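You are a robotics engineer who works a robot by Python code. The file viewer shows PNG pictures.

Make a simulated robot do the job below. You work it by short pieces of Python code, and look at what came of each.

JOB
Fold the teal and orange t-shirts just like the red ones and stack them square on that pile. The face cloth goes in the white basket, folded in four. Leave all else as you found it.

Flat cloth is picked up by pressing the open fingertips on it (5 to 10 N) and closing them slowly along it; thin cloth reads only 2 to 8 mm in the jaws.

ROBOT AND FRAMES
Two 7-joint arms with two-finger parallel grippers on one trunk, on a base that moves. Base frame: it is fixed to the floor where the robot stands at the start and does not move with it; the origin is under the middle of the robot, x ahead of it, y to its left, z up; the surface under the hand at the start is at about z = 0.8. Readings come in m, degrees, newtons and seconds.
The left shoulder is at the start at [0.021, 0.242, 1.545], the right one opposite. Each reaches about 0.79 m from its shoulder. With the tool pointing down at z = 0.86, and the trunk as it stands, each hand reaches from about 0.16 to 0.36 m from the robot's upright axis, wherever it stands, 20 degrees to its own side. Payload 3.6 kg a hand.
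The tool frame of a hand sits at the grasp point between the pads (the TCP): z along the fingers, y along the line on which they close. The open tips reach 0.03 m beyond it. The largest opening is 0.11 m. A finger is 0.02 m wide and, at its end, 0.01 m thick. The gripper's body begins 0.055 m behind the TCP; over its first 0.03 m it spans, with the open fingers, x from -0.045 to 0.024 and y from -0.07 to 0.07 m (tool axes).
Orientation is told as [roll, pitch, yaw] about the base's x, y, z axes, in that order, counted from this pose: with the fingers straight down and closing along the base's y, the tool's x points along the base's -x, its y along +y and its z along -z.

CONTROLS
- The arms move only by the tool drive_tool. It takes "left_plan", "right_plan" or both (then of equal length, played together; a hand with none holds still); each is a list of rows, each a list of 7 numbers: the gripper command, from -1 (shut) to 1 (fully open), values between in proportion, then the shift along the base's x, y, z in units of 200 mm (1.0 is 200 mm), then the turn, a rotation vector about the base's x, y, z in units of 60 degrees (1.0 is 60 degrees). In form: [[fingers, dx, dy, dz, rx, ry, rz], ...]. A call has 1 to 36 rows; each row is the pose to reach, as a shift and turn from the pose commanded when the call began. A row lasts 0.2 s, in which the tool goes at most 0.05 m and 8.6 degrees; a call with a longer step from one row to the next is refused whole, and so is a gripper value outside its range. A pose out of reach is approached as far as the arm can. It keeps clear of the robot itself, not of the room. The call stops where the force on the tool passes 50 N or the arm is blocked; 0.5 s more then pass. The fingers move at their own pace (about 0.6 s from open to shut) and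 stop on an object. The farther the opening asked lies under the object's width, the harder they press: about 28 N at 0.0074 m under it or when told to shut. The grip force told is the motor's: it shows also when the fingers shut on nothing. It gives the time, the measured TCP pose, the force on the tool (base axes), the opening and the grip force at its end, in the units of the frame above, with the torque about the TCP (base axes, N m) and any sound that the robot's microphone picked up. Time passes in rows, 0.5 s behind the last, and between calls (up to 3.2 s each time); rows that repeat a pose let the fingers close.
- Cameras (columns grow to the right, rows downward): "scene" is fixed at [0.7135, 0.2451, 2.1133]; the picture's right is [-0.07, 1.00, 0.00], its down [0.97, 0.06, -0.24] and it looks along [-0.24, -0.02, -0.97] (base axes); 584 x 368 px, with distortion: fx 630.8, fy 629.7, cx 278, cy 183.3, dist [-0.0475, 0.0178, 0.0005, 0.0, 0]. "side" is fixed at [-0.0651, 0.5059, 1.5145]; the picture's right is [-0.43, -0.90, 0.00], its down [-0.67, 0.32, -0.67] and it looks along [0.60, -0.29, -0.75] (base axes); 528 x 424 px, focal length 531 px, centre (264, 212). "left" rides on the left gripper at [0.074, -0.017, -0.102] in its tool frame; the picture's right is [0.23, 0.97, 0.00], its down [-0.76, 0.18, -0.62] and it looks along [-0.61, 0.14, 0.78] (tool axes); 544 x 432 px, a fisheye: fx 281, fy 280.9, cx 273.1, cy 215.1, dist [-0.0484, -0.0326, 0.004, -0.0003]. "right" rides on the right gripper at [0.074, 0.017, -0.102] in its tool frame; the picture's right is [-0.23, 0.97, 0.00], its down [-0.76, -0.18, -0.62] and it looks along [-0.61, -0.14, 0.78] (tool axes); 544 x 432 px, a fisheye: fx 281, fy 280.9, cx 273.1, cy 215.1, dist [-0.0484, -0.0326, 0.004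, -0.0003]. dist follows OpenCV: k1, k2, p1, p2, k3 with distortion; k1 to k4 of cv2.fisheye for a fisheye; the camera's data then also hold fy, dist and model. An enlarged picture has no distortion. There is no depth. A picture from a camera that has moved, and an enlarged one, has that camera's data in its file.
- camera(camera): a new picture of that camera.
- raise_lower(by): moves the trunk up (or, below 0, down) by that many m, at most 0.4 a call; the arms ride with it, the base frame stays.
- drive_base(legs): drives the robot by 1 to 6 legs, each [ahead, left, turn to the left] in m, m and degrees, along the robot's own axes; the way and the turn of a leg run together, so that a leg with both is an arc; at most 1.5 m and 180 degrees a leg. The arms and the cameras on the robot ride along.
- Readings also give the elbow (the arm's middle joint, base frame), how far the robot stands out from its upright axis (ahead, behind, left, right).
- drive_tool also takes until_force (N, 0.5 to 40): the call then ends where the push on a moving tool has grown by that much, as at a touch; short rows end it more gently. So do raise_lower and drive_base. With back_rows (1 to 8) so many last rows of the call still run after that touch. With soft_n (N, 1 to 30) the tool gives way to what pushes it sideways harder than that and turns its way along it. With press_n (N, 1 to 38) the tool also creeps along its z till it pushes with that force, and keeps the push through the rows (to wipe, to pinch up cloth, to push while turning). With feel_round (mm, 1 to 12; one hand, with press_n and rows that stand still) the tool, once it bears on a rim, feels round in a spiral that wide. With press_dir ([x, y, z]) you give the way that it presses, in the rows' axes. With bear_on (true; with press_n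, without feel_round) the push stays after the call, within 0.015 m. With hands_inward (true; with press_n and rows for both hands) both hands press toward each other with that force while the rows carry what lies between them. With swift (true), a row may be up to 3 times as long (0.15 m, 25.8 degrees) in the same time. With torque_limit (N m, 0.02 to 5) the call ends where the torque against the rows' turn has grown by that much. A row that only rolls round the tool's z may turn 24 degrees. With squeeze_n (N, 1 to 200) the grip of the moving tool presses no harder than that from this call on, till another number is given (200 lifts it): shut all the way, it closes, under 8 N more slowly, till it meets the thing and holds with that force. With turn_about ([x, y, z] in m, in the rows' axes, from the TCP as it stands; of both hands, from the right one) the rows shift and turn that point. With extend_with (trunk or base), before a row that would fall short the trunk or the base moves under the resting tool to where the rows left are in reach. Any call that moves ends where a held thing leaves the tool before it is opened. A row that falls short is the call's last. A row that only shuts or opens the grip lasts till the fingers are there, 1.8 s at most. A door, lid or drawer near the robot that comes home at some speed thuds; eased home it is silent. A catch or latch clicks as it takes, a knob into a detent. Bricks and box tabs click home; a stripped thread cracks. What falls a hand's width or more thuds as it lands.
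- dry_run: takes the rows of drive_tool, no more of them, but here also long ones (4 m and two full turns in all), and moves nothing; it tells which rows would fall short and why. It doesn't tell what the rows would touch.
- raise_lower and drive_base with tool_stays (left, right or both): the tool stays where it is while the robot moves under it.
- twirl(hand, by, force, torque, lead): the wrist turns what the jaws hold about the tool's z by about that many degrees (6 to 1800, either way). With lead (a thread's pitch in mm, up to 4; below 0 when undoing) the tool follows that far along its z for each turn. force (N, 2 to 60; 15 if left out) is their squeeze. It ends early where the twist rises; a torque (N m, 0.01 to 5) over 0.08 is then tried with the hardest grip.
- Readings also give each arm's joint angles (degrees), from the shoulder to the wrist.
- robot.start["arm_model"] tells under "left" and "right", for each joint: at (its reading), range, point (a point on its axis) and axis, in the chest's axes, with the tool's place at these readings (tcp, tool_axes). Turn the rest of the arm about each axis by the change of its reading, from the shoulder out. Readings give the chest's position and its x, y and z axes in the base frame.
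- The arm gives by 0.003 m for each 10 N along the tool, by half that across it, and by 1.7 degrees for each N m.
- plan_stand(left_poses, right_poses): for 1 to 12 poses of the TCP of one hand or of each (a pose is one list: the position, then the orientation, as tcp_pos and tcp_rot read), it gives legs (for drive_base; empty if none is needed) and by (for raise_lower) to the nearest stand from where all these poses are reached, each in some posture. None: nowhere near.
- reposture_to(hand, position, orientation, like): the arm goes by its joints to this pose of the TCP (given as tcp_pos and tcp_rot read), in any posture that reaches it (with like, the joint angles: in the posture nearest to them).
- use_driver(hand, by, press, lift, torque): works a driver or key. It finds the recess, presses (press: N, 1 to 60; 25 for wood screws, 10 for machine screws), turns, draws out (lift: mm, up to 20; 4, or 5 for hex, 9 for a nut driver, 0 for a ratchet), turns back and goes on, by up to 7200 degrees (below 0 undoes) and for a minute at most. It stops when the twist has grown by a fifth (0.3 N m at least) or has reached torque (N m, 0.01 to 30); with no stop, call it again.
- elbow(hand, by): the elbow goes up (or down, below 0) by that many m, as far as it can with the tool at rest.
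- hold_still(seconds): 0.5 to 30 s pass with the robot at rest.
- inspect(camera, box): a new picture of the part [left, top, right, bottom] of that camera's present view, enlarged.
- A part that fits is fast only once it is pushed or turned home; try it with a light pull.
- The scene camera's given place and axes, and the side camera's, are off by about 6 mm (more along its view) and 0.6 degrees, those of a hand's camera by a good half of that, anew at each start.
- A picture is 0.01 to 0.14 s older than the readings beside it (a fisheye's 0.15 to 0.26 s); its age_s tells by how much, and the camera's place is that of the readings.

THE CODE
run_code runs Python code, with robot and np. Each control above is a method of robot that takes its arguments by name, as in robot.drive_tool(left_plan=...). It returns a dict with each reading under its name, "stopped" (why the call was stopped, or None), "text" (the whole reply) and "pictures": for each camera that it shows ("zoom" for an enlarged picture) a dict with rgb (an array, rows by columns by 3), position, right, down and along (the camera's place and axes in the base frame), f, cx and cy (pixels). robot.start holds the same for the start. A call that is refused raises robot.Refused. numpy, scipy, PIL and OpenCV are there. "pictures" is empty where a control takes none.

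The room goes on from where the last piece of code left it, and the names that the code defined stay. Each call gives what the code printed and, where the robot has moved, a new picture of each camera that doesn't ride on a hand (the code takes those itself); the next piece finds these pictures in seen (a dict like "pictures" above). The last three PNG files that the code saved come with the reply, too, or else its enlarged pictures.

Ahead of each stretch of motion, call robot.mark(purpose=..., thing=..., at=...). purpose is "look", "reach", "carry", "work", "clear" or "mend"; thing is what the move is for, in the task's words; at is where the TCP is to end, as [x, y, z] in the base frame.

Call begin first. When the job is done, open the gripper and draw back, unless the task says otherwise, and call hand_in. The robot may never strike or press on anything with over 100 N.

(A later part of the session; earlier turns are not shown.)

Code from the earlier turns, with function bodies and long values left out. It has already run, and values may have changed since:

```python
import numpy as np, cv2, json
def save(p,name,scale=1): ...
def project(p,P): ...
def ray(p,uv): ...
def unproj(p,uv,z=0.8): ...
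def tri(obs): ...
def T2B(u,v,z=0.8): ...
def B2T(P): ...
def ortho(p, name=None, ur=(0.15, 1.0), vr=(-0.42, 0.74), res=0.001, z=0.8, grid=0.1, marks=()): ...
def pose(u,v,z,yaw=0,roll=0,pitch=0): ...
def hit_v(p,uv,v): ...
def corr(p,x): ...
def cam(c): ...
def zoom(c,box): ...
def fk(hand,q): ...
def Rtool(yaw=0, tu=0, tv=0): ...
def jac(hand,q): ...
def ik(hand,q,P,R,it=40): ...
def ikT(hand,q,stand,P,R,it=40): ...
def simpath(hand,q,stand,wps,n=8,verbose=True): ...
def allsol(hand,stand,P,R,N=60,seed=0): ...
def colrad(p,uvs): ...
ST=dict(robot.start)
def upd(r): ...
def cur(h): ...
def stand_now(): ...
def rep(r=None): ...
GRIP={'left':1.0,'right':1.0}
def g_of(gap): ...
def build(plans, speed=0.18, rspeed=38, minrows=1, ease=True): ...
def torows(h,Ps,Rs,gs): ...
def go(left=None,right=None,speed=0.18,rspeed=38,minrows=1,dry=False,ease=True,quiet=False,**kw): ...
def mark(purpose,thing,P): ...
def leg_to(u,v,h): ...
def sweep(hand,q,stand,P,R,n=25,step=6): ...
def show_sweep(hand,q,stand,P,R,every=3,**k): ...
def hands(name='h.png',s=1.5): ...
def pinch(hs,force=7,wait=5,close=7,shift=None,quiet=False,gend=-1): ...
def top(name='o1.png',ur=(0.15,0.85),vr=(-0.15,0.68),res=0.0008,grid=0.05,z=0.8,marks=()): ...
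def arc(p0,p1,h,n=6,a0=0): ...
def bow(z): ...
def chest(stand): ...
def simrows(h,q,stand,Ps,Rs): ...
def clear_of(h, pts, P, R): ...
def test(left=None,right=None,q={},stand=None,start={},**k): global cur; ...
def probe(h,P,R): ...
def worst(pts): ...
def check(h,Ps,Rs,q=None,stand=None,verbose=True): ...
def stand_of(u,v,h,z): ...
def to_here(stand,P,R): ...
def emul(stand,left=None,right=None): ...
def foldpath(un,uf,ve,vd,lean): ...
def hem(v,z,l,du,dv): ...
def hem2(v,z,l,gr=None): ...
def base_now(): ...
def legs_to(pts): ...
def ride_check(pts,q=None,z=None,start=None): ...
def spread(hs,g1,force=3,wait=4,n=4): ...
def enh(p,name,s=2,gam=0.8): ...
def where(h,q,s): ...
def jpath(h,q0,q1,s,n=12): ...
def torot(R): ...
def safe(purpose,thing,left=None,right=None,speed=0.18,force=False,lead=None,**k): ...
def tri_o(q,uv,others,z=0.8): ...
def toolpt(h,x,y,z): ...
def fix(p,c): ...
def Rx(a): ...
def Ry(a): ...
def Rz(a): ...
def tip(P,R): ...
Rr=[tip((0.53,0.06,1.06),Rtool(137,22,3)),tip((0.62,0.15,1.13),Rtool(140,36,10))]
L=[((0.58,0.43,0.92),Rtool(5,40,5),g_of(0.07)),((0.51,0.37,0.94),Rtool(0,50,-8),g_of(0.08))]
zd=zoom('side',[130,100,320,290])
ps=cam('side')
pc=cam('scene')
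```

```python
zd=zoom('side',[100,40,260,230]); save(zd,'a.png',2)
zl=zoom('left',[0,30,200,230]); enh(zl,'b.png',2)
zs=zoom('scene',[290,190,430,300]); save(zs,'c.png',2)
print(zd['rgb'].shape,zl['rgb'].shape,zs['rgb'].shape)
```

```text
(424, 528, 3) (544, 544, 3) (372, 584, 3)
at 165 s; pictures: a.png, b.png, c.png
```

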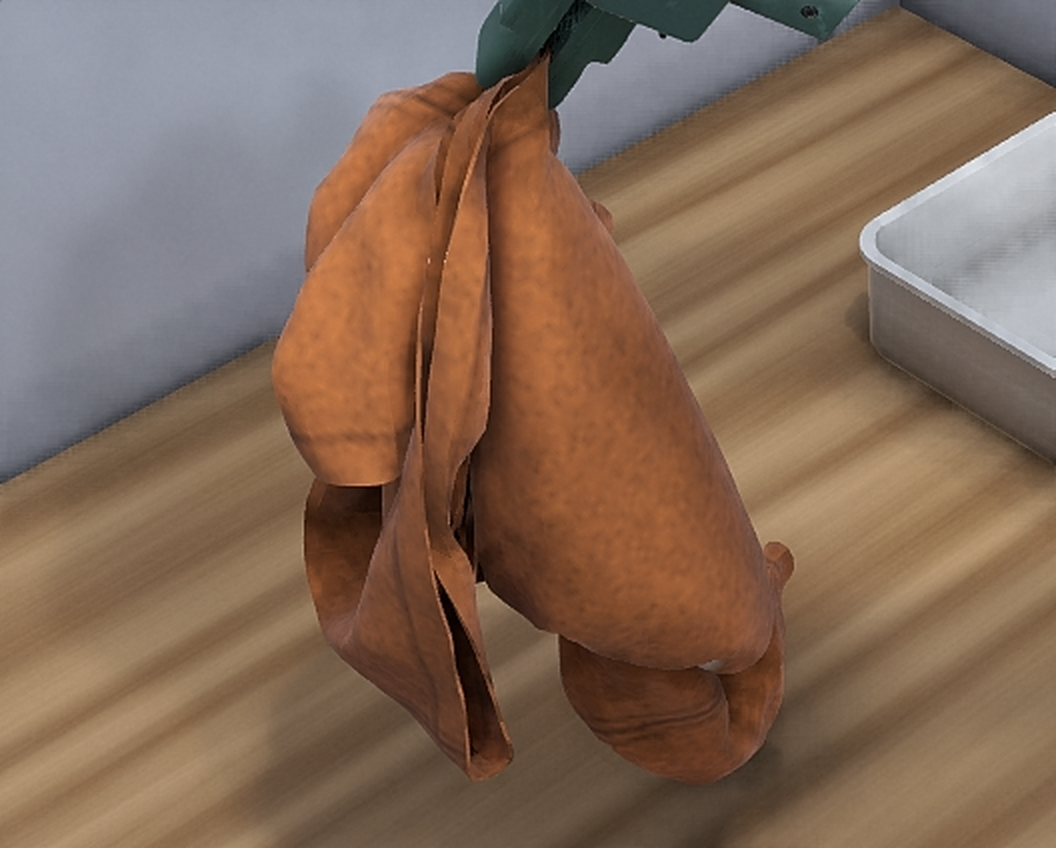

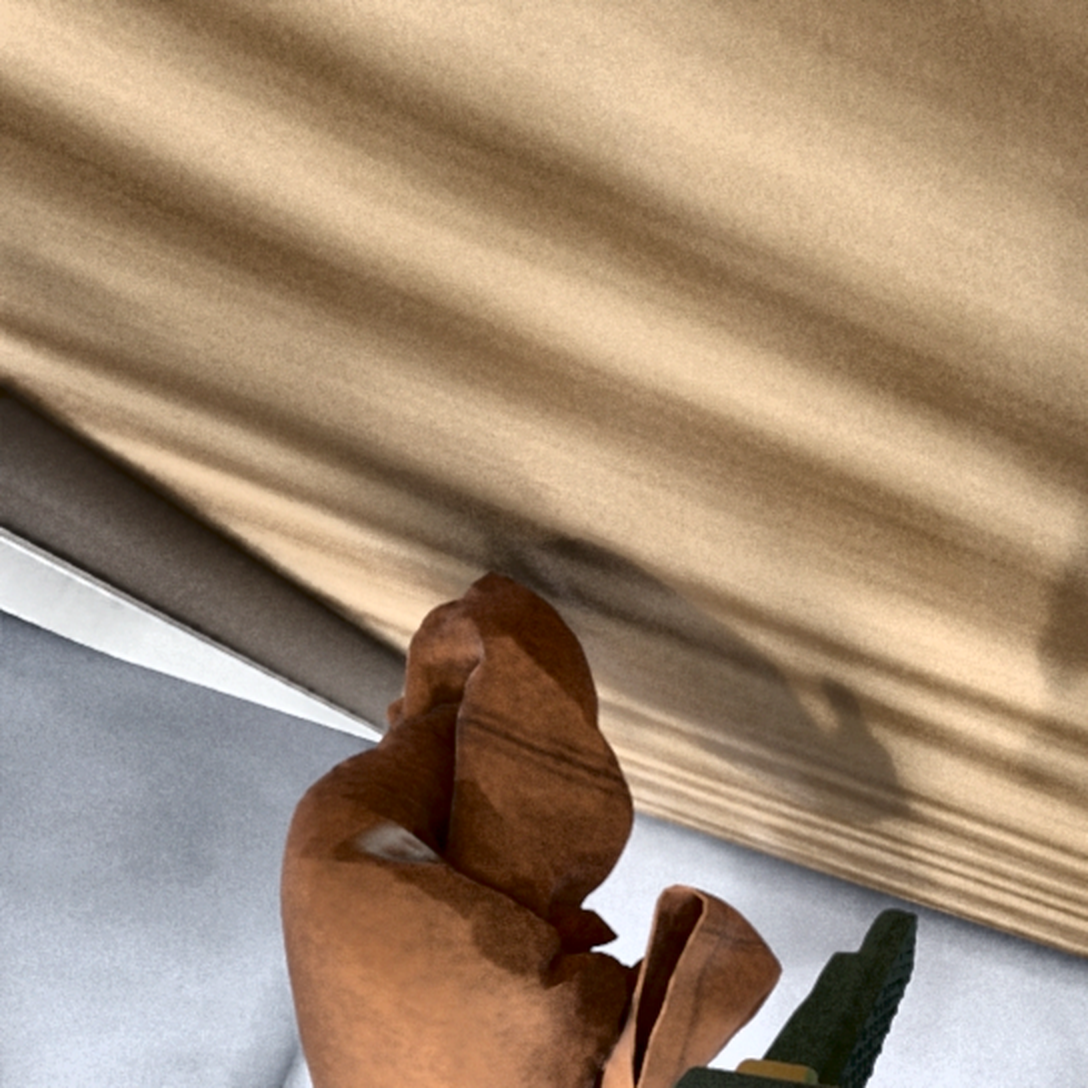

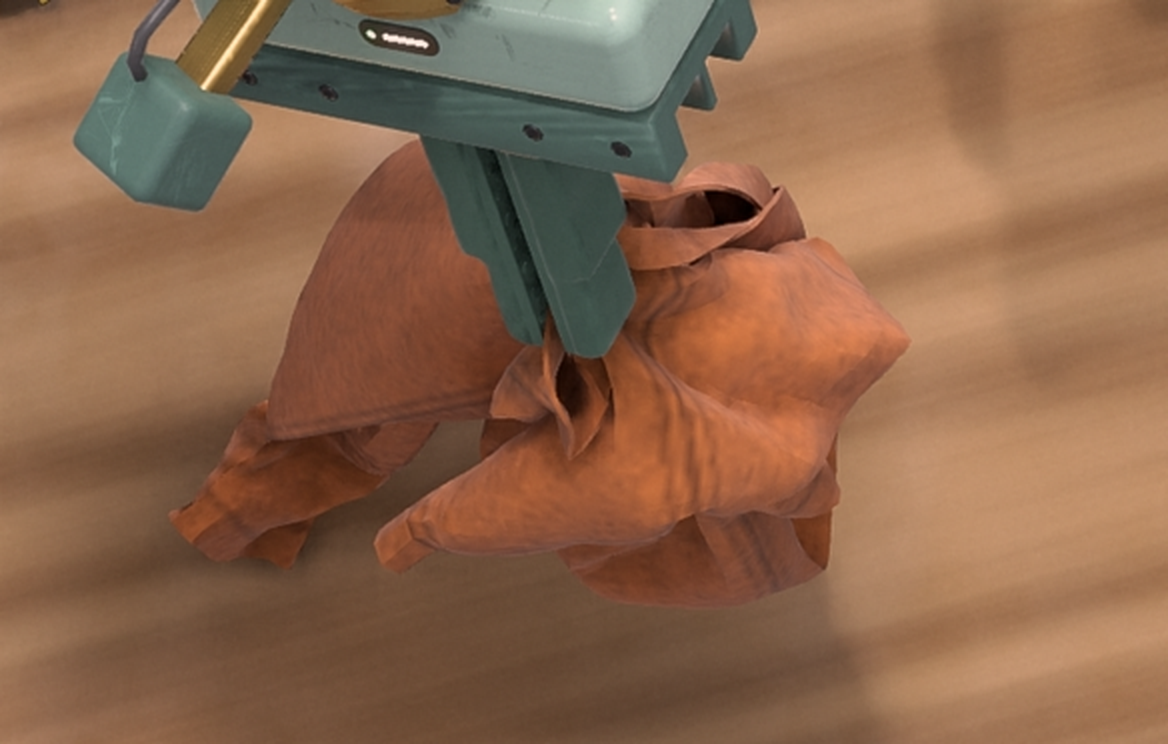

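```python
def t2(*o): 
    r=tri([(p,(x/2,y/2)) for p,x,y in o]); return r
print('corner',t2((zd,492,770),(zl,685,890)))
print('corner +v ply',t2((zd,472,778),(zl,705,898)))
print('corner -v ply',t2((zd,512,758),(zl,662,895)))
print('side-seam bend',t2((zd,335,645),(zl,780,968)))
print('mid hem',t2((zd,440,578),(zl,640,1075)))
for nm,px in [('c',(492,770))]:
    pass
P=t2((zd,492,770),(zl,685,890))
P=P[0] if isinstance(P,tuple) else P
print(project(zs,T2B(*P))*2 if True else '')
print(project(zs,P)*2)
```

```text
corner (array([0.4699, 0.411 , 0.9261]), [0.0001, 0.0001])
corner +v ply (array([0.4689, 0.4181, 0.9266]), [0.0001, 0.0001])
corner -v ply (array([0.4679, 0.4047, 0.931 ]), [0.0007, 0.0007])
side-seam bend (array([0.5326, 0.4442, 0.9417]), [0.0008, 0.0008])
mid hem (array([0.4843, 0.4131, 1.0022]), [0.0006, 0.0006])
[1200.9257 -321.6607]
[720.0737 200.4167]
at 165 s; pictures: none, as the robot has not moved
```

```python
def t2(*o): 
    r=tri([(p,(x/2,y/2)) for p,x,y in o]); return np.round(B2T(r[0]),4),r[1]
print('corner',t2((zd,492,770),(zl,685,890)))
print('corner +v ply',t2((zd,472,778),(zl,705,898)))
print('corner -v ply',t2((zd,512,758),(zl,662,895)))
print('side-seam bend',t2((zd,335,645),(zl,780,968)))
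print('mid hem',t2((zd,440,578),(zl,640,1075)))
print('sleeve low',t2((zd,690,780),(zl,495,575)))
print(ST.keys())
```

```text
corner (array([0.5809, 0.2286, 0.9261]), [0.0001, 0.0001])
corner +v ply (array([0.5824, 0.2356, 0.9266]), [0.0001, 0.0001])
corner -v ply (array([0.577 , 0.2233, 0.931 ]), [0.0007, 0.0007])
side-seam bend (array([0.6511, 0.2387, 0.9417]), [0.0008, 0.0008])
mid hem (array([0.5952, 0.2256, 1.0022]), [0.0006, 0.0006])
sleeve low (array([0.5861, 0.1339, 0.8368]), [0.0086, 0.0086])
dict_keys(['stopped', 'text', 'clock', 'left_tcp_pos', 'left_tcp_rot', 'left_contact_force', 'left_wrist_torque', 'left_finger_gap', 'left_gripper_force', 'left_joint angles', 'left_elbow', 'right_tcp_pos', 'right_tcp_rot', 'right_contact_force', 'right_wrist_torque', 'right_finger_gap', 'right_gripper_force', 'right_joint angles', 'right_elbow', 'trunk travel left (down, up)', 'robot x, y, heading', 'stands out', 'chest position', 'chest axes', 'pictures', 'arm_model', "left joints allow a turn about the tool's z of", "right joints allow a turn about the tool's z of", 'left_mean force', 'right_mean force', 'the left forearm leant on something, up to 26 N', 'stops so far', 'stopped in row 5 (left hand)', 'the left forearm leant on something, up to 7 N', 'the left forearm leant on something, up to 28 N', 'stopped in row 10 (left hand)', 'the left forearm leant on something, up to 9 N'])
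at 165 s; pictures: none, as the robot has not moved
```

```python
Rg=Rtool(0,78,0); print(Rg)
L=[((0.50,0.28,0.955),Rtool(0,68,0),g_of(0.06)),((0.515,0.232,0.96),Rg,g_of(0.046)),((0.578,0.231,0.951),Rg,None)]
print(test(left=L))
print(test(left=L+[((0.56,0.30,1.08),Rtool(-30,45,0),None),((0.52,0.36,1.2),Rtool(-70,25,0),None)]))
```

```text
[[-0.2079  0.      0.9781]
 [ 0.      1.      0.    ]
 [-0.9781  0.     -0.2079]]
left OK err 0.000 mg [ 59.  18. 121.  19. 124.  91. 119.] wall 0.116 elb 0.111 worst -0.057 low 0.878 q [  5.  -5. -24. 101. -38. -38.  53.] elb [0.127 0.342 0.957]
(True, {'left': array([  4.9311,  -5.0682, -23.5378, 100.7995, -38.0259, -38.1828,  52.665 ])})
left BAD err 0.088 mg [ 60.   2. 120.  19. 114.   2. 119.] wall 0.117 elb 0.112 worst -0.057 low 0.878 q [  47.  -21.    9.  117.   43. -162.  -20.] elb [0.321 0.275 1.069]
(False, {'left': array([  47.4908,  -21.    ,    8.9525,  117.3426,   42.7193, -162.    ,  -20.0285])})
at 165 s; pictures: none, as the robot has not moved
```

```python
L=[((0.50,0.29,0.955),Rtool(0,66,0),g_of(0.06)),((0.52,0.232,0.96),Rg,g_of(0.046))]
r=safe('reach','orange t-shirt',left=L)
pl,pr=hands()
zd=zoom('side',[100,60,280,260]); save(zd,'a.png',2)
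```

```text
left OK err 0.000 mg [ 60.  19. 121.  18. 124.  91. 120.] wall 0.117 elb 0.112 worst -0.057 low 0.886 q [ -5.  -4. -26. 112. -40. -41.  52.] elb [0.073 0.349 0.957]
5 rows; every row is in reach
5 rows
stopped: None t 166.2
left T [0.5207 0.2322 0.9603] z-ax [ 0.98 -0.   -0.2 ] yaw -0 gap 0.0459 F [ 0.3  1.1 -0.2] elb [0.076 0.356 0.956] q [ -5.  -2. -27. 112. -40. -41.  55.]
right T [0.6026 0.1452 1.1537] z-ax [ 0.58  0.16 -0.8 ] yaw 146 gap 0.0034 F [-0.2  0.2 -0.8] elb [ 0.401 -0.121  1.165] q [  73.    8.  -55.   96.   79. -123.  -34.]
stand [0.084 0.14  0.3   1.269]
at 167 s; pictures: scene, side, h.png, a.png
```

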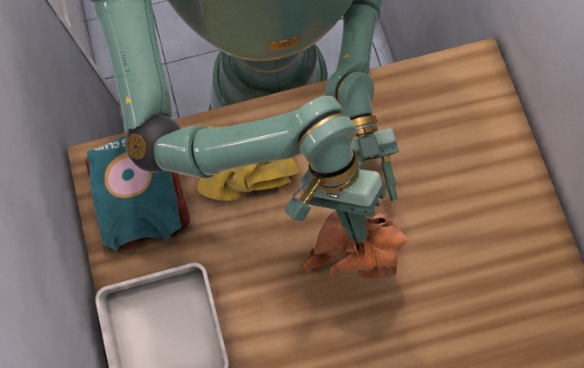

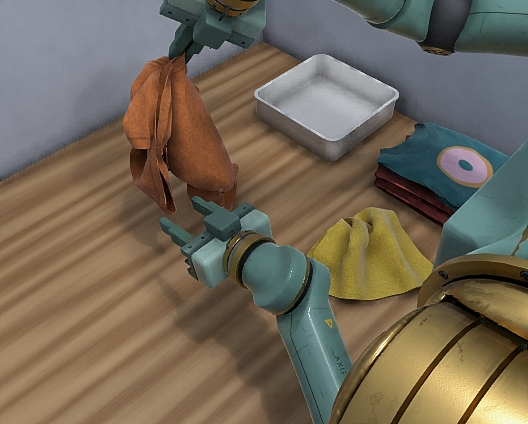

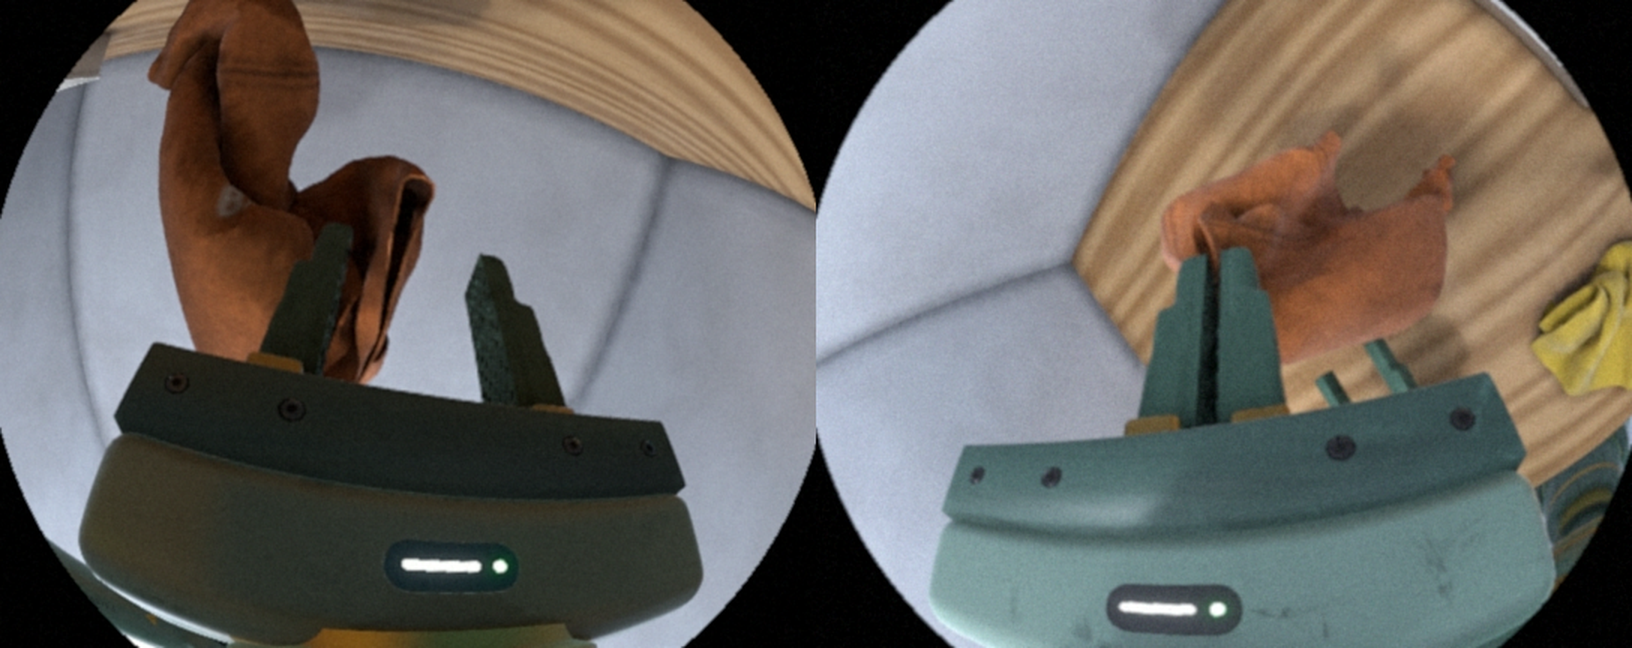

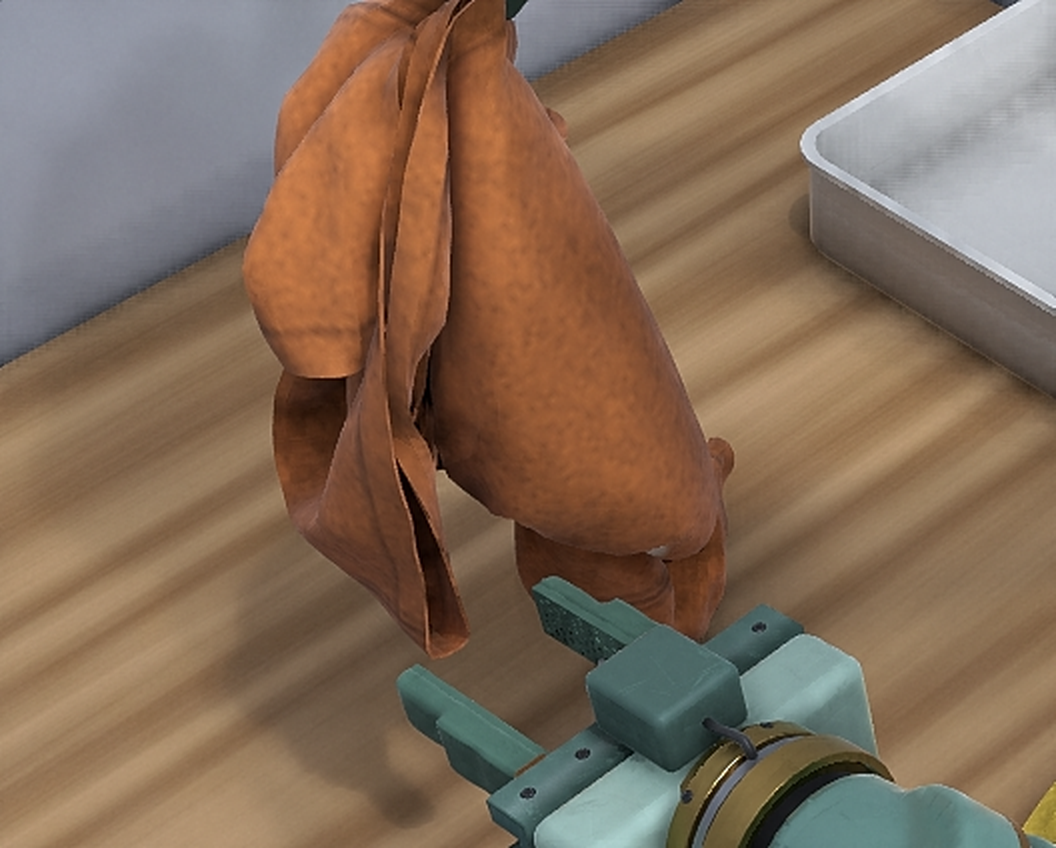

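```python
r=tri([(zd,(448/2,652/2)),(pl,(418/1.5,172/1.5))]); print(B2T(r[0]),r[1])
r=tri([(zd,(400/2,458/2)),(pl,(385/1.5,335/1.5))]); print(B2T(r[0]),r[1])
r=tri([(zd,(397/2,680/2)),(pl,(484/1.5,256/1.5))]); print('finger +v tip',B2T(r[0]),r[1])
r=tri([(zd,(535/2,592/2)),(pl,(345/1.5,226/1.5))]); print('finger -v tip',B2T(r[0]),r[1])
```

```text
[0.5805 0.2303 0.9252] [0.0001, 0.0001]
[0.5903 0.2309 1.0092] [0.003, 0.003]
finger +v tip [0.5627 0.2618 0.9501] [0.0003, 0.0003]
finger -v tip [0.5613 0.2051 0.9498] [0.0014, 0.0014]
at 167 s; pictures: none, as the robot has not moved
```

```python
r=safe('reach','orange t-shirt',left=[((0.567,0.229,0.954),Rg,None)],speed=0.1)
r=upd(robot.drive_tool(left_plan=[[-1,0,0,0,0,0,0]]*2)); GRIP['left']=-1; rep(r)
pl,pr=hands()
zd=zoom('side',[100,60,280,260]); save(zd,'a.png',2)
```

```text
left OK err 0.000 mg [ 64.  19. 120.  35. 124. 123. 117.] wall 0.222 elb 0.217 worst 0.061 low 0.881 q [  4.  -4. -25. 103. -38. -40.  55.] elb [0.12  0.348 0.956]
3 rows; every row is in reach
3 rows
stopped: None t 167.6
left T [0.567  0.2299 0.9534] z-ax [ 0.98 -0.   -0.21] yaw -0 gap 0.0459 F [0.6 0.3 0.4] elb [0.118 0.349 0.956] q [  3.  -4. -25. 103. -38. -40.  54.]
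right T [0.6028 0.1451 1.1534] z-ax [ 0.58  0.16 -0.8 ] yaw 146 gap 0.0034 F [-0.1  0.3 -0.9] elb [ 0.401 -0.121  1.165] q [  73.    8.  -55.   96.   79. -123.  -34.]
stand [0.084 0.139 0.3   1.269]
stopped: None t 168.7
left T [0.5668 0.229  0.9541] z-ax [ 0.98  0.   -0.21] yaw -0 gap 0.0026 F [0.3 0.1 0.7] elb [0.119 0.346 0.956] q [  3.  -4. -25. 103. -38. -40.  54.]
right T [0.6024 0.1451 1.1535] z-ax [ 0.58  0.16 -0.8 ] yaw 146 gap 0.0034 F [-0.2 -0.  -0.9] elb [ 0.401 -0.121  1.165] q [  73.    8.  -55.   96.   79. -123.  -34.]
stand [0.084 0.139 0.3   1.269]
at 169 s; pictures: scene, side, h.png, a.png
```

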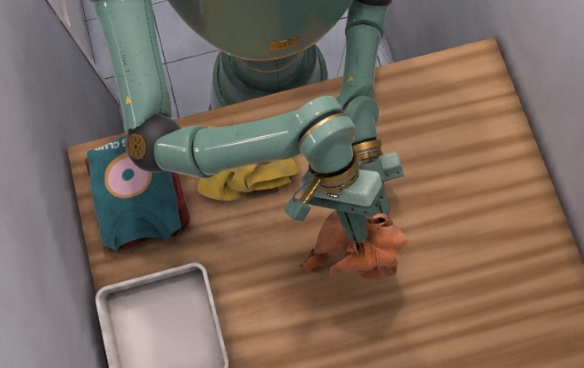

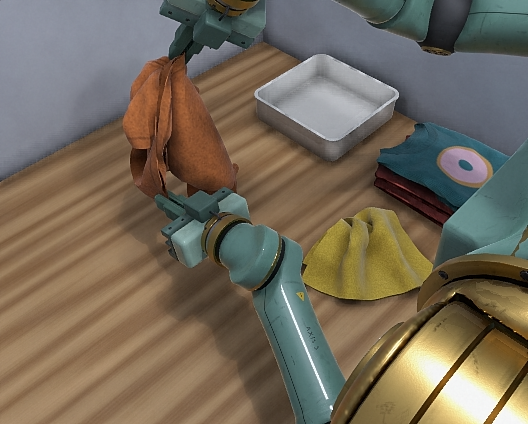

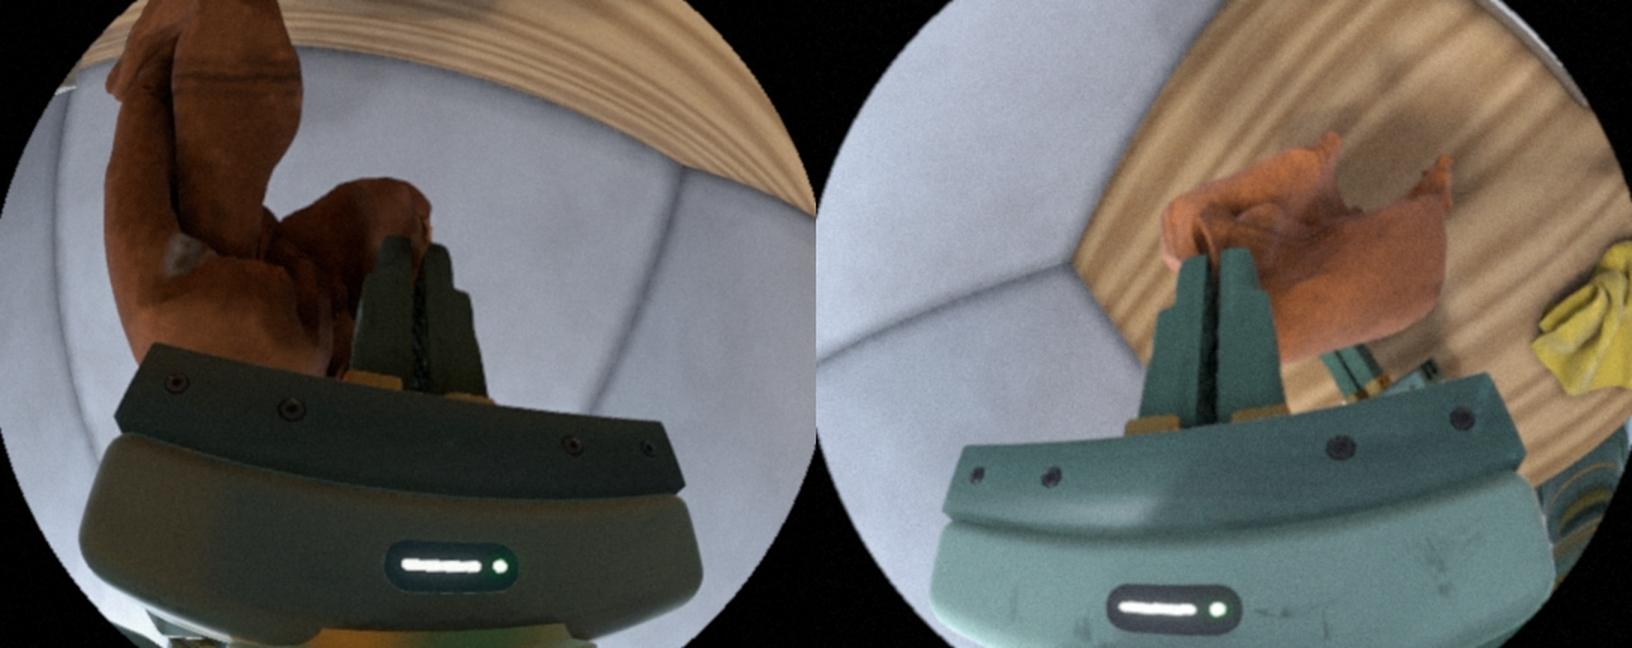

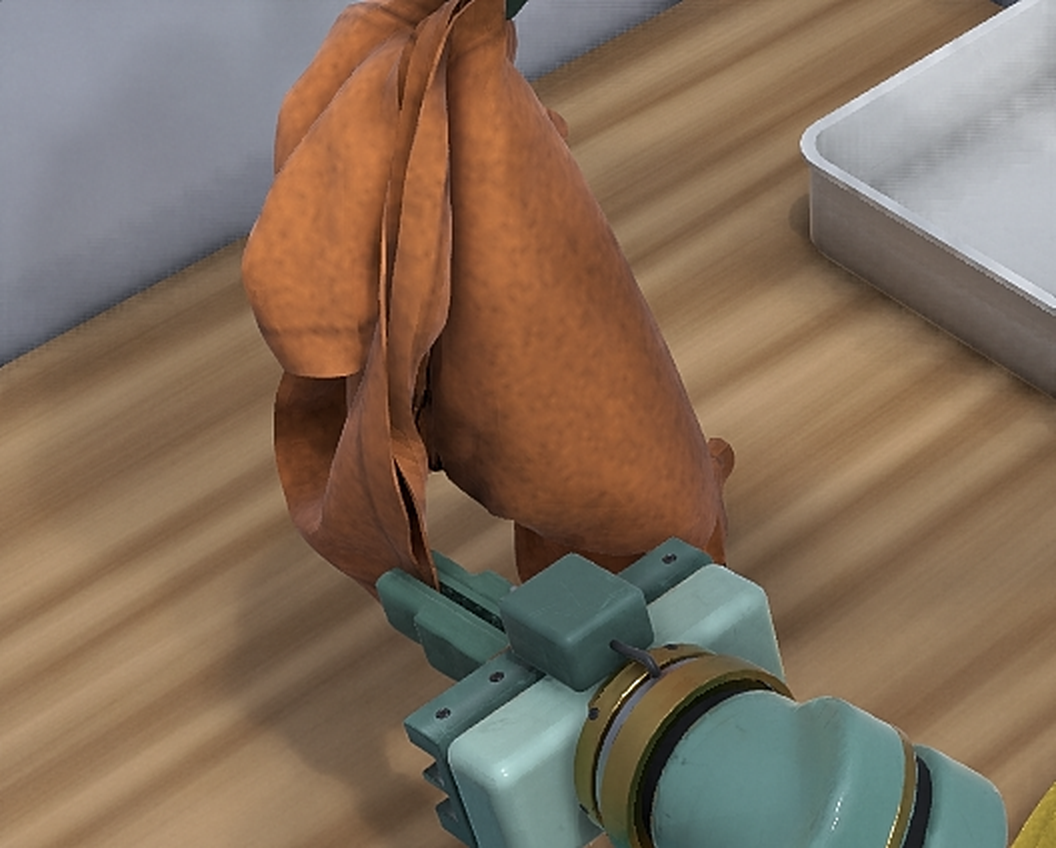

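```python
print(ST['trunk travel left (down, up)'])
s0=stand_now(); 
for z in (1.268,1.40,1.45,1.5):
    s=stand_of(0.05,0.14,0.3,z); print(z,np.round(s,3), [np.round(x,3) for x in where('left',np.array(ST['left_joint angles']),s)][:6] if False else '')
w=where('left',np.array(ST['left_joint angles']),s0); print(type(w)); print(w)
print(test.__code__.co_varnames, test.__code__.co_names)
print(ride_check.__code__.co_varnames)
```

```text
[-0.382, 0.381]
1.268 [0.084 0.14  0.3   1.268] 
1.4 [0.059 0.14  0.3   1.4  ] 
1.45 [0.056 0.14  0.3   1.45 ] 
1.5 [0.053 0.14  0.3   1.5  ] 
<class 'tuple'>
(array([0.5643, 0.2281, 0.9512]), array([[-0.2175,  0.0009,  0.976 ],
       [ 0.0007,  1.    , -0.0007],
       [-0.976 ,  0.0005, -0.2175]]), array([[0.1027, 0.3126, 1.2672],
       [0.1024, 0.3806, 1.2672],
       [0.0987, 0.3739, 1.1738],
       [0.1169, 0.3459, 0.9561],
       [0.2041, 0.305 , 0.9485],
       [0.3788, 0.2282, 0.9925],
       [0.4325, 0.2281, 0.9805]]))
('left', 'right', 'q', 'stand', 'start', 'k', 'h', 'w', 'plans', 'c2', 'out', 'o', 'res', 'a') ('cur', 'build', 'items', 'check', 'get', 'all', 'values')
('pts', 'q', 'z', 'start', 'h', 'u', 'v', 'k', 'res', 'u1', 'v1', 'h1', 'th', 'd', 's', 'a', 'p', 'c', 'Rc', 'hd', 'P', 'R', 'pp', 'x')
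at 169 s; pictures: none, as the robot has not moved
```

```python
qL=np.array(ST['left_joint angles'],float); qR=np.array(ST['right_joint angles'],float)
for zt in (1.42,1.48):
    s=stand_of(0.05,0.14,0.3,zt); dz=zt-1.2685
    print('--- trunk',zt)
    PL,RL=cur('left'); PR,RR=cur('right')
    PL=PL+[0,0,dz]; PR=PR+[0,0,dz]
    for lean,zz,uu in ((50,zt-0.12,0.52),(65,zt-0.10,0.55),(40,zt-0.14,0.52)):
        wl=[(PL,RL),((0.55,0.30,(PL[2]+zz)/2),Rtool(-45,(78+lean)/2,0)),((uu,0.35,zz),Rtool(-90,lean,0))]
        try:
            o=test(left=[(p,R,None) for p,R in wl[1:]],q={'left':qL},stand=s,start={'left':(PL,RL)})
        except Exception as e: print('E',e)
    o=test(right=[((0.52,0.08,PR[2]-0.08),Rtool(120,25,25),None),((0.5,0.15,zt-0.43),Rtool(90,0,65),None),((0.5,0.25,zt-0.44),Rtool(90,0,70),None)],q={'right':qR},stand=s,start={'right':(PR,RR)})
```

```text
--- trunk 1.42
left OK err 0.000 mg [ 70.  22. 118.  12.  97.  25. 123.] wall 0.088 elb 0.083 worst -0.052 low 1.040 q [  35.   21.  -20.  132.   67. -139.   -7.] elb [0.264 0.486 1.192]
left BAD err 0.000 mg [ 70.  21. 117.  13. 120.  55. 122.] wall 0.046 elb 0.041 worst -0.051 low 1.040 q [  36.   30.  -28.  131.   44. -109.  -16.] elb [0.255 0.529 1.209]
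left BAD err 0.000 mg [ 70.  22. 119.  18.  81.   8. 123.] wall 0.109 elb 0.104 worst -0.046 low 1.040 q [  37.   16.  -17.  126.   83. -156.    3.] elb [0.273 0.462 1.19 ]
right OK err 0.000 mg [92. 14. 93. 31. 57. 41. 87.] wall 0.082 elb 0.077 worst 0.015 low 0.923 q [ 34.  -9. -28.  35. 107. -70. -85.] elb [ 0.267 -0.036  1.178]
--- trunk 1.48
left OK err 0.000 mg [ 70.  22. 118.  13.  97.  27. 123.] wall 0.085 elb 0.080 worst -0.051 low 1.101 q [  36.   22.  -21.  131.   67. -137.   -7.] elb [0.262 0.49  1.255]
left BAD err 0.000 mg [ 70.  21. 117.  14. 120.  56. 122.] wall 0.045 elb 0.040 worst -0.050 low 1.100 q [  36.   31.  -28.  130.   44. -108.  -16.] elb [0.253 0.53  1.271]
left BAD err 0.000 mg [ 70.  21. 119.  18.  82.  10. 123.] wall 0.107 elb 0.102 worst -0.045 low 1.101 q [  37.   17.  -18.  126.   82. -154.    2.] elb [0.271 0.466 1.253]
right OK err 0.000 mg [92. 13. 93. 30. 56. 41. 86.] wall 0.083 elb 0.078 worst 0.016 low 0.983 q [ 35. -10. -28.  32. 108. -70. -86.] elb [ 0.268 -0.034  1.243]
at 169 s; pictures: none, as the robot has not moved
```

```python
zt=1.45; s=stand_of(0.05,0.14,0.3,zt); dz=zt-1.2685
PL,RL=cur('left'); PR,RR=cur('right'); PL=PL+[0,0,dz]; PR=PR+[0,0,dz]
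for (uu,vv,zz,lean,tv,yaw) in ((0.58,0.28,1.33,60,0,-90),(0.58,0.28,1.33,60,-20,-90),(0.62,0.30,1.33,60,0,-90),(0.58,0.28,1.33,55,0,-60),(0.55,0.25,1.33,55,-15,-90),(0.58,0.28,1.30,55,0,-90)):
    print((uu,vv,zz,lean,tv,yaw),end=' ')
    wl=[((0.58,(vv+0.23)/2,(PL[2]+zz)/2),Rtool(yaw/2,(78+lean)/2,tv/2),None),((uu,vv,zz),Rtool(yaw,lean,tv),None)]
    o=test(left=wl,q={'left':qL},stand=s,start={'left':(PL,RL)})
print(np.round(Rtool(-90,60,-20),2))
```

```text
(0.58, 0.28, 1.33, 60, 0, -90) left OK err 0.000 mg [ 71.  21. 114.  25. 127.  50. 122.] wall 0.135 elb 0.130 worst 0.013 low 1.071 q [  39.   13.  -31.  119.   37. -114.  -19.] elb [0.283 0.44  1.224]
(0.58, 0.28, 1.33, 60, -20, -90) left BAD err 0.000 mg [ 71.  21. 109.  24. 116.  77. 123.] wall 0.041 elb 0.036 worst -0.027 low 1.071 q [ 43.  32. -38. 120.  48. -87. -11.] elb [0.275 0.534 1.264]
(0.62, 0.3, 1.33, 60, 0, -90) left OK err 0.000 mg [ 70.  21. 114.  30. 125.  60. 122.] wall 0.109 elb 0.104 worst 0.009 low 1.071 q [  44.   18.  -33.  110.   39. -104.  -21.] elb [0.298 0.466 1.247]
(0.58, 0.28, 1.33, 55, 0, -60) left OK err 0.000 mg [ 71.  21. 119.  27. 130.  44. 123.] wall 0.186 elb 0.181 worst 0.015 low 1.071 q [  36.   -0.  -20.  117.   34. -120.   -1.] elb [0.274 0.371 1.209]
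(0.55, 0.25, 1.33, 55, -15, -90) left OK err 0.000 mg [ 71.  21. 113.  20. 112.  52. 123.] wall 0.109 elb 0.104 worst -0.002 low 1.071 q [  40.   18.  -33.  124.   52. -112.   -8.] elb [0.283 0.466 1.232]
(0.58, 0.28, 1.3, 55, 0, -90) left OK err 0.000 mg [ 71.  21. 114.  28. 124.  49. 122.] wall 0.134 elb 0.129 worst 0.015 low 1.071 q [  38.   14.  -32.  116.   40. -115.  -18.] elb [0.277 0.441 1.219]
[[ 0.16  0.51  0.85]
 [ 0.95  0.16 -0.28]
 [-0.28  0.85 -0.45]]
at 169 s; pictures: none, as the robot has not moved
```

```python
print(ride_check([(0.05,0.14,0.3)],z=1.45)) if False else None
mark('work','orange t-shirt',cur('left')[0]+[0,0,0.18])
r=upd(robot.raise_lower(by=0.18)); rep(r)
PL,RL=cur('left'); PR,RR=cur('right')
L=[((0.575,0.265,1.22),Rtool(-45,69,0),None),((0.58,0.285,1.31),Rtool(-90,60,0),None),((0.58,0.285,1.335),Rtool(-90,60,0),None),((0.58,0.285,1.335),Rtool(-90,60,0),None)]
Rr=[((0.595,0.08,1.31),RR,None),((0.585,0.035,1.26),Rtool(135,33,15),None),((0.57,0.02,1.22),Rtool(128,30,22),g_of(0.05)),((0.52,0.0,1.13),Rtool(110,25,42),g_of(0.05))]
print(test(left=L,right=Rr))
```

```text
stopped: None t 172.2
left T [0.567  0.2295 1.1331] z-ax [ 0.98  0.   -0.21] yaw -0 gap 0.0026 F [0.3 0.5 0.4] elb [0.121 0.354 1.14 ] q [  4.  -3. -26.  98. -37. -41.  57.]
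right T [0.603  0.1451 1.3323] z-ax [ 0.59  0.16 -0.79] yaw 146 gap 0.0034 F [-0.2  0.2 -0.8] elb [ 0.386 -0.139  1.394] q [  78.   12.  -67.   90.   80. -106.  -37.]
stand [0.058 0.139 0.3   1.448]
left OK err 0.000 mg [ 72.  22. 113.  24. 124.  49. 119.] wall 0.112 elb 0.107 worst 0.008 low 1.068 q [  41.   16.  -32.  120.   40. -115.  -16.] elb [0.29  0.453 1.23 ]
right BAD err 0.000 mg [ 92.  36.  80.  38.  81.  58. 114.] wall -0.015 elb -0.020 worst -0.041 low 1.114 q [ 35.  46. -52. 104.  83. -52. -58.] elb [ 0.227 -0.31   1.266]
(False, {'left': array([  40.7146,   16.0717,  -32.3652,  119.7463,   40.4517, -115.2677,  -16.023 ]), 'right': array([ 35.1628,  45.975 , -51.8066, 103.9999,  82.9615, -51.6838, -57.6393])})
at 172 s; pictures: scene, side
```

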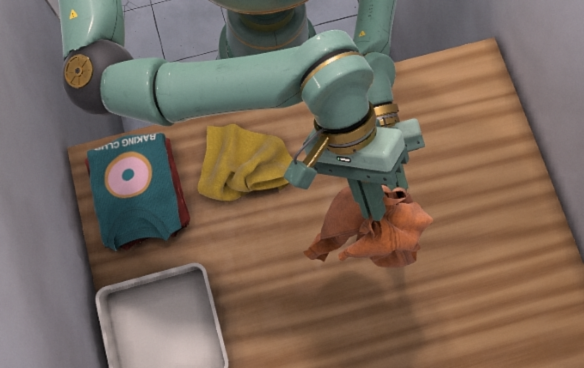

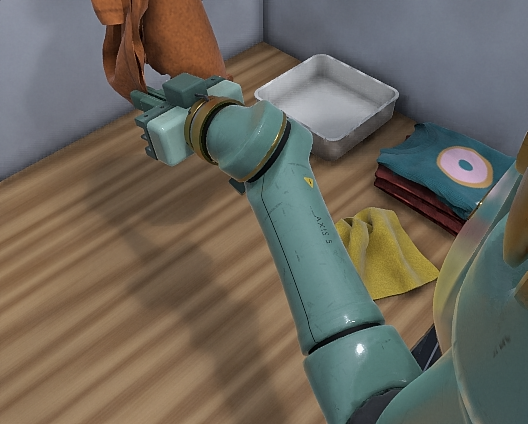

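```python
L=[((0.575,0.28,1.22),Rtool(-45,69,0),None),((0.58,0.305,1.31),Rtool(-90,60,5),None),((0.58,0.305,1.335),Rtool(-90,60,5),None),((0.58,0.305,1.335),Rtool(-90,60,5),None)]
print(test(left=L)[0])
for P,R in (((0.56,0.07,1.12),Rtool(110,35,25)),((0.56,0.08,1.10),Rtool(90,45,25)),((0.56,0.08,1.10),Rtool(60,50,25)),((0.54,0.08,1.08),Rtool(45,55,25)),((0.54,0.10,1.08),Rtool(60,45,35))):
    Rr=[((0.60,0.10,1.31),RR,None),((0.595,0.07,1.27),Rtool(135,38,10),None),((0.585,0.06,1.22),Rtool(125,38,14),g_of(0.05)),(P,R,g_of(0.05))]
    test(right=Rr)
print(np.round(Rtool(45,55,25),2)); print(np.round(Rz(45)@Rtool(0,65,0),2))
```

```text
left OK err 0.000 mg [ 71.  23. 112.  24. 124.  46. 119.] wall 0.098 elb 0.093 worst 0.001 low 1.068 q [  41.   18.  -33.  120.   40. -118.  -16.] elb [0.289 0.463 1.234]
True
right OK err 0.000 mg [ 93.  38.  80.  40.  84.  58. 132.] wall 0.055 elb 0.050 worst 0.034 low 1.110 q [ 44.  31. -63. 100.  51. -65. -29.] elb [ 0.283 -0.238  1.253]
right OK err 0.000 mg [ 93.  38.  80.  40.  84.  58. 133.] wall 0.057 elb 0.052 worst 0.034 low 1.077 q [ 35.  27. -59.  99.  30. -58.  -9.] elb [ 0.253 -0.221  1.216]
right OK err 0.000 mg [ 92.  38.  80.  40.  84.  58. 132.] wall 0.058 elb 0.053 worst 0.033 low 1.076 q [ 26.  22. -49. 100.  22. -56.  13.] elb [ 0.221 -0.2    1.186]
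right OK err 0.000 mg [ 81.  38.  80.  39.  84.  58. 132.] wall 0.056 elb 0.051 worst 0.029 low 1.043 q [ 15.  18. -43. 100.  10. -49.  22.] elb [ 0.175 -0.182  1.161]
right OK err 0.000 mg [ 89.  38.  80.  40.  84.  58. 132.] wall 0.054 elb 0.049 worst 0.028 low 1.051 q [ 23.  22. -48.  98.  30. -46.   5.] elb [ 0.208 -0.201  1.18 ]
[[-0.28 -0.55  0.79]
 [-0.51  0.78  0.36]
 [-0.81 -0.31 -0.49]]
[[-0.3  -0.71  0.64]
 [-0.3   0.71  0.64]
 [-0.91  0.   -0.42]]
at 172 s; pictures: none, as the robot has not moved
```

```python
L=[((0.575,0.275,1.22),Rtool(-40,70,0),None),((0.58,0.30,1.30),Rtool(-80,62,3),None),((0.58,0.30,1.33),Rtool(-90,60,4),None),((0.58,0.30,1.34),Rtool(-90,60,4),None)]
Rr=[((0.60,0.10,1.31),RR,None),((0.595,0.07,1.28),Rtool(135,38,10),None),((0.585,0.06,1.23),Rtool(125,38,14),g_of(0.05)),((0.555,0.07,1.11),Rtool(95,45,25),g_of(0.05))]
r=safe('work','orange t-shirt',left=L,right=Rr,lead='left')
pl,pr=hands()
zd=zoom('side',[0,0,330,265]); save(zd,'a.png',2)
```

```text
left OK err 0.000 mg [ 72.  22. 114.  24. 123.  45. 119.] wall 0.107 elb 0.102 worst 0.002 low 1.069 q [  41.   17.  -32.  120.   41. -119.  -16.] elb [0.292 0.457 1.234]
right OK err 0.000 mg [ 92.  36.  80.  39.  84.  58. 132.] wall 0.054 elb 0.049 worst 0.030 low 1.087 q [ 36.  30. -60. 102.  32. -60. -12.] elb [ 0.253 -0.235  1.224]
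18 rows; every row is in reach
18 rows
stopped: None t 177.5
left T [0.5801 0.2996 1.3411] z-ax [ 0.86  0.06 -0.5 ] yaw -94 gap 0.0026 F [ 0.5  0.5 -0.5] elb [0.291 0.452 1.232] q [  41.   16.  -31.  120.   40. -119.  -17.]
right T [0.5538 0.0698 1.1108] z-ax [ 0.68  0.38 -0.63] yaw 84 gap 0.0496 F [-0.   0.2 -0.2] elb [ 0.253 -0.236  1.225] q [ 36.  30. -60. 103.  32. -60. -12.]
stand [0.058 0.139 0.3   1.449]
at 179 s; pictures: scene, side, h.png, a.png
```

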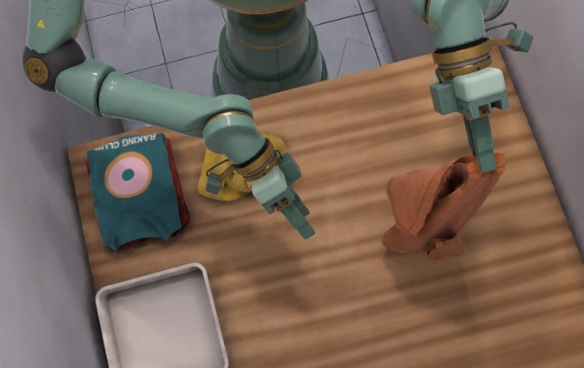

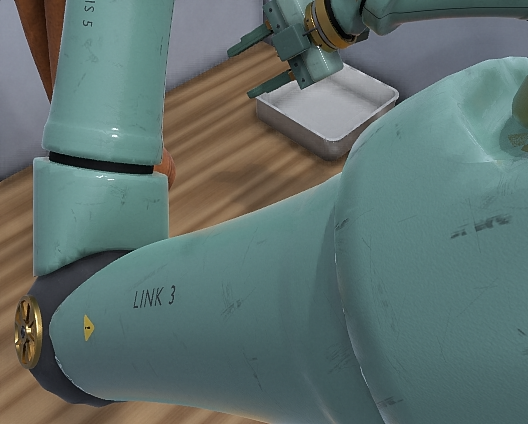

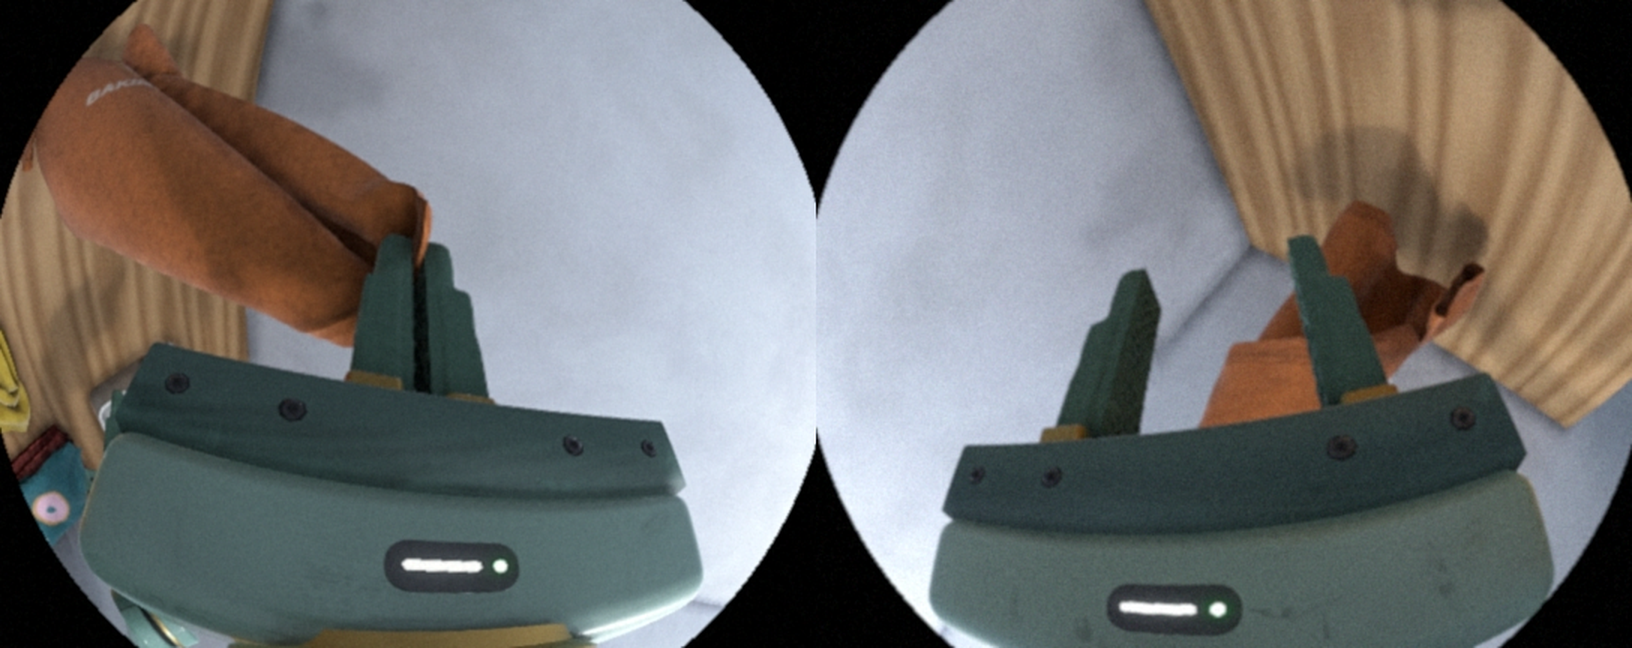

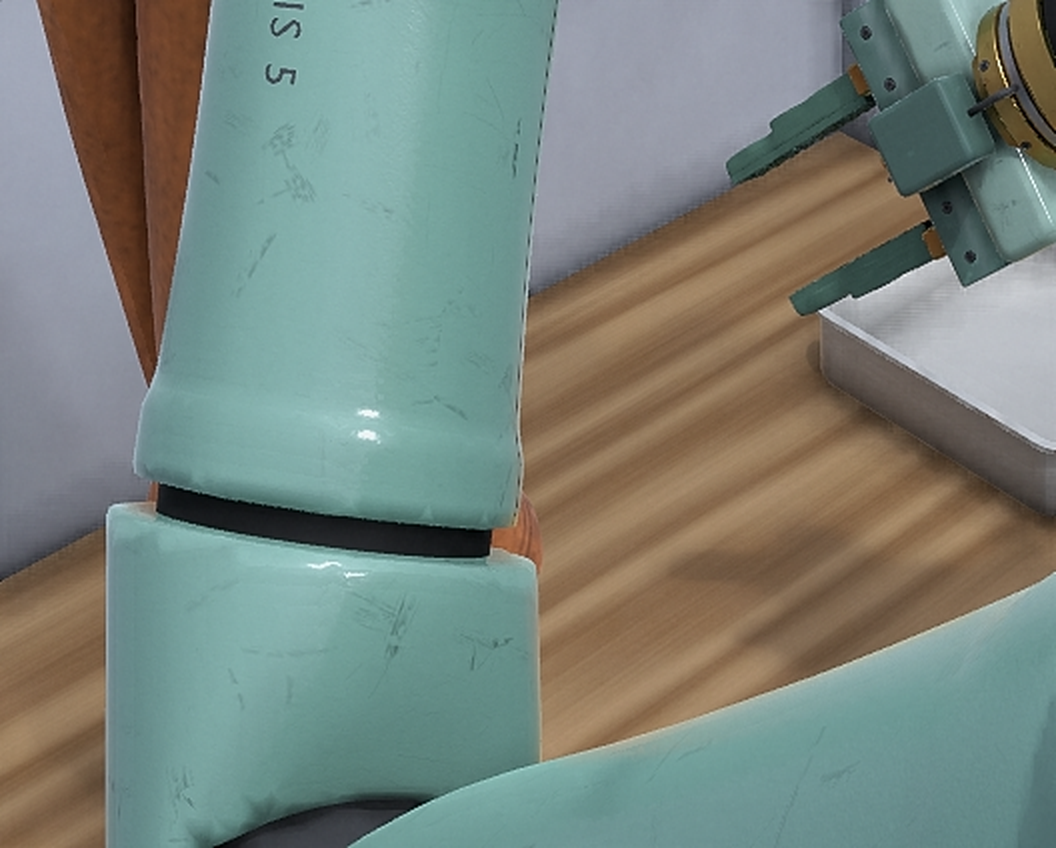

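```python
zs=zoom('scene',[370,130,530,280]); save(zs,'a.png',2)
zr=zoom('right',[250,110,470,310]); enh(zr,'b.png',2)
zl=zoom('left',[0,0,300,260]); enh(zl,'c.png',2)
```

```text
at 184 s; pictures: a.png, b.png, c.png
```

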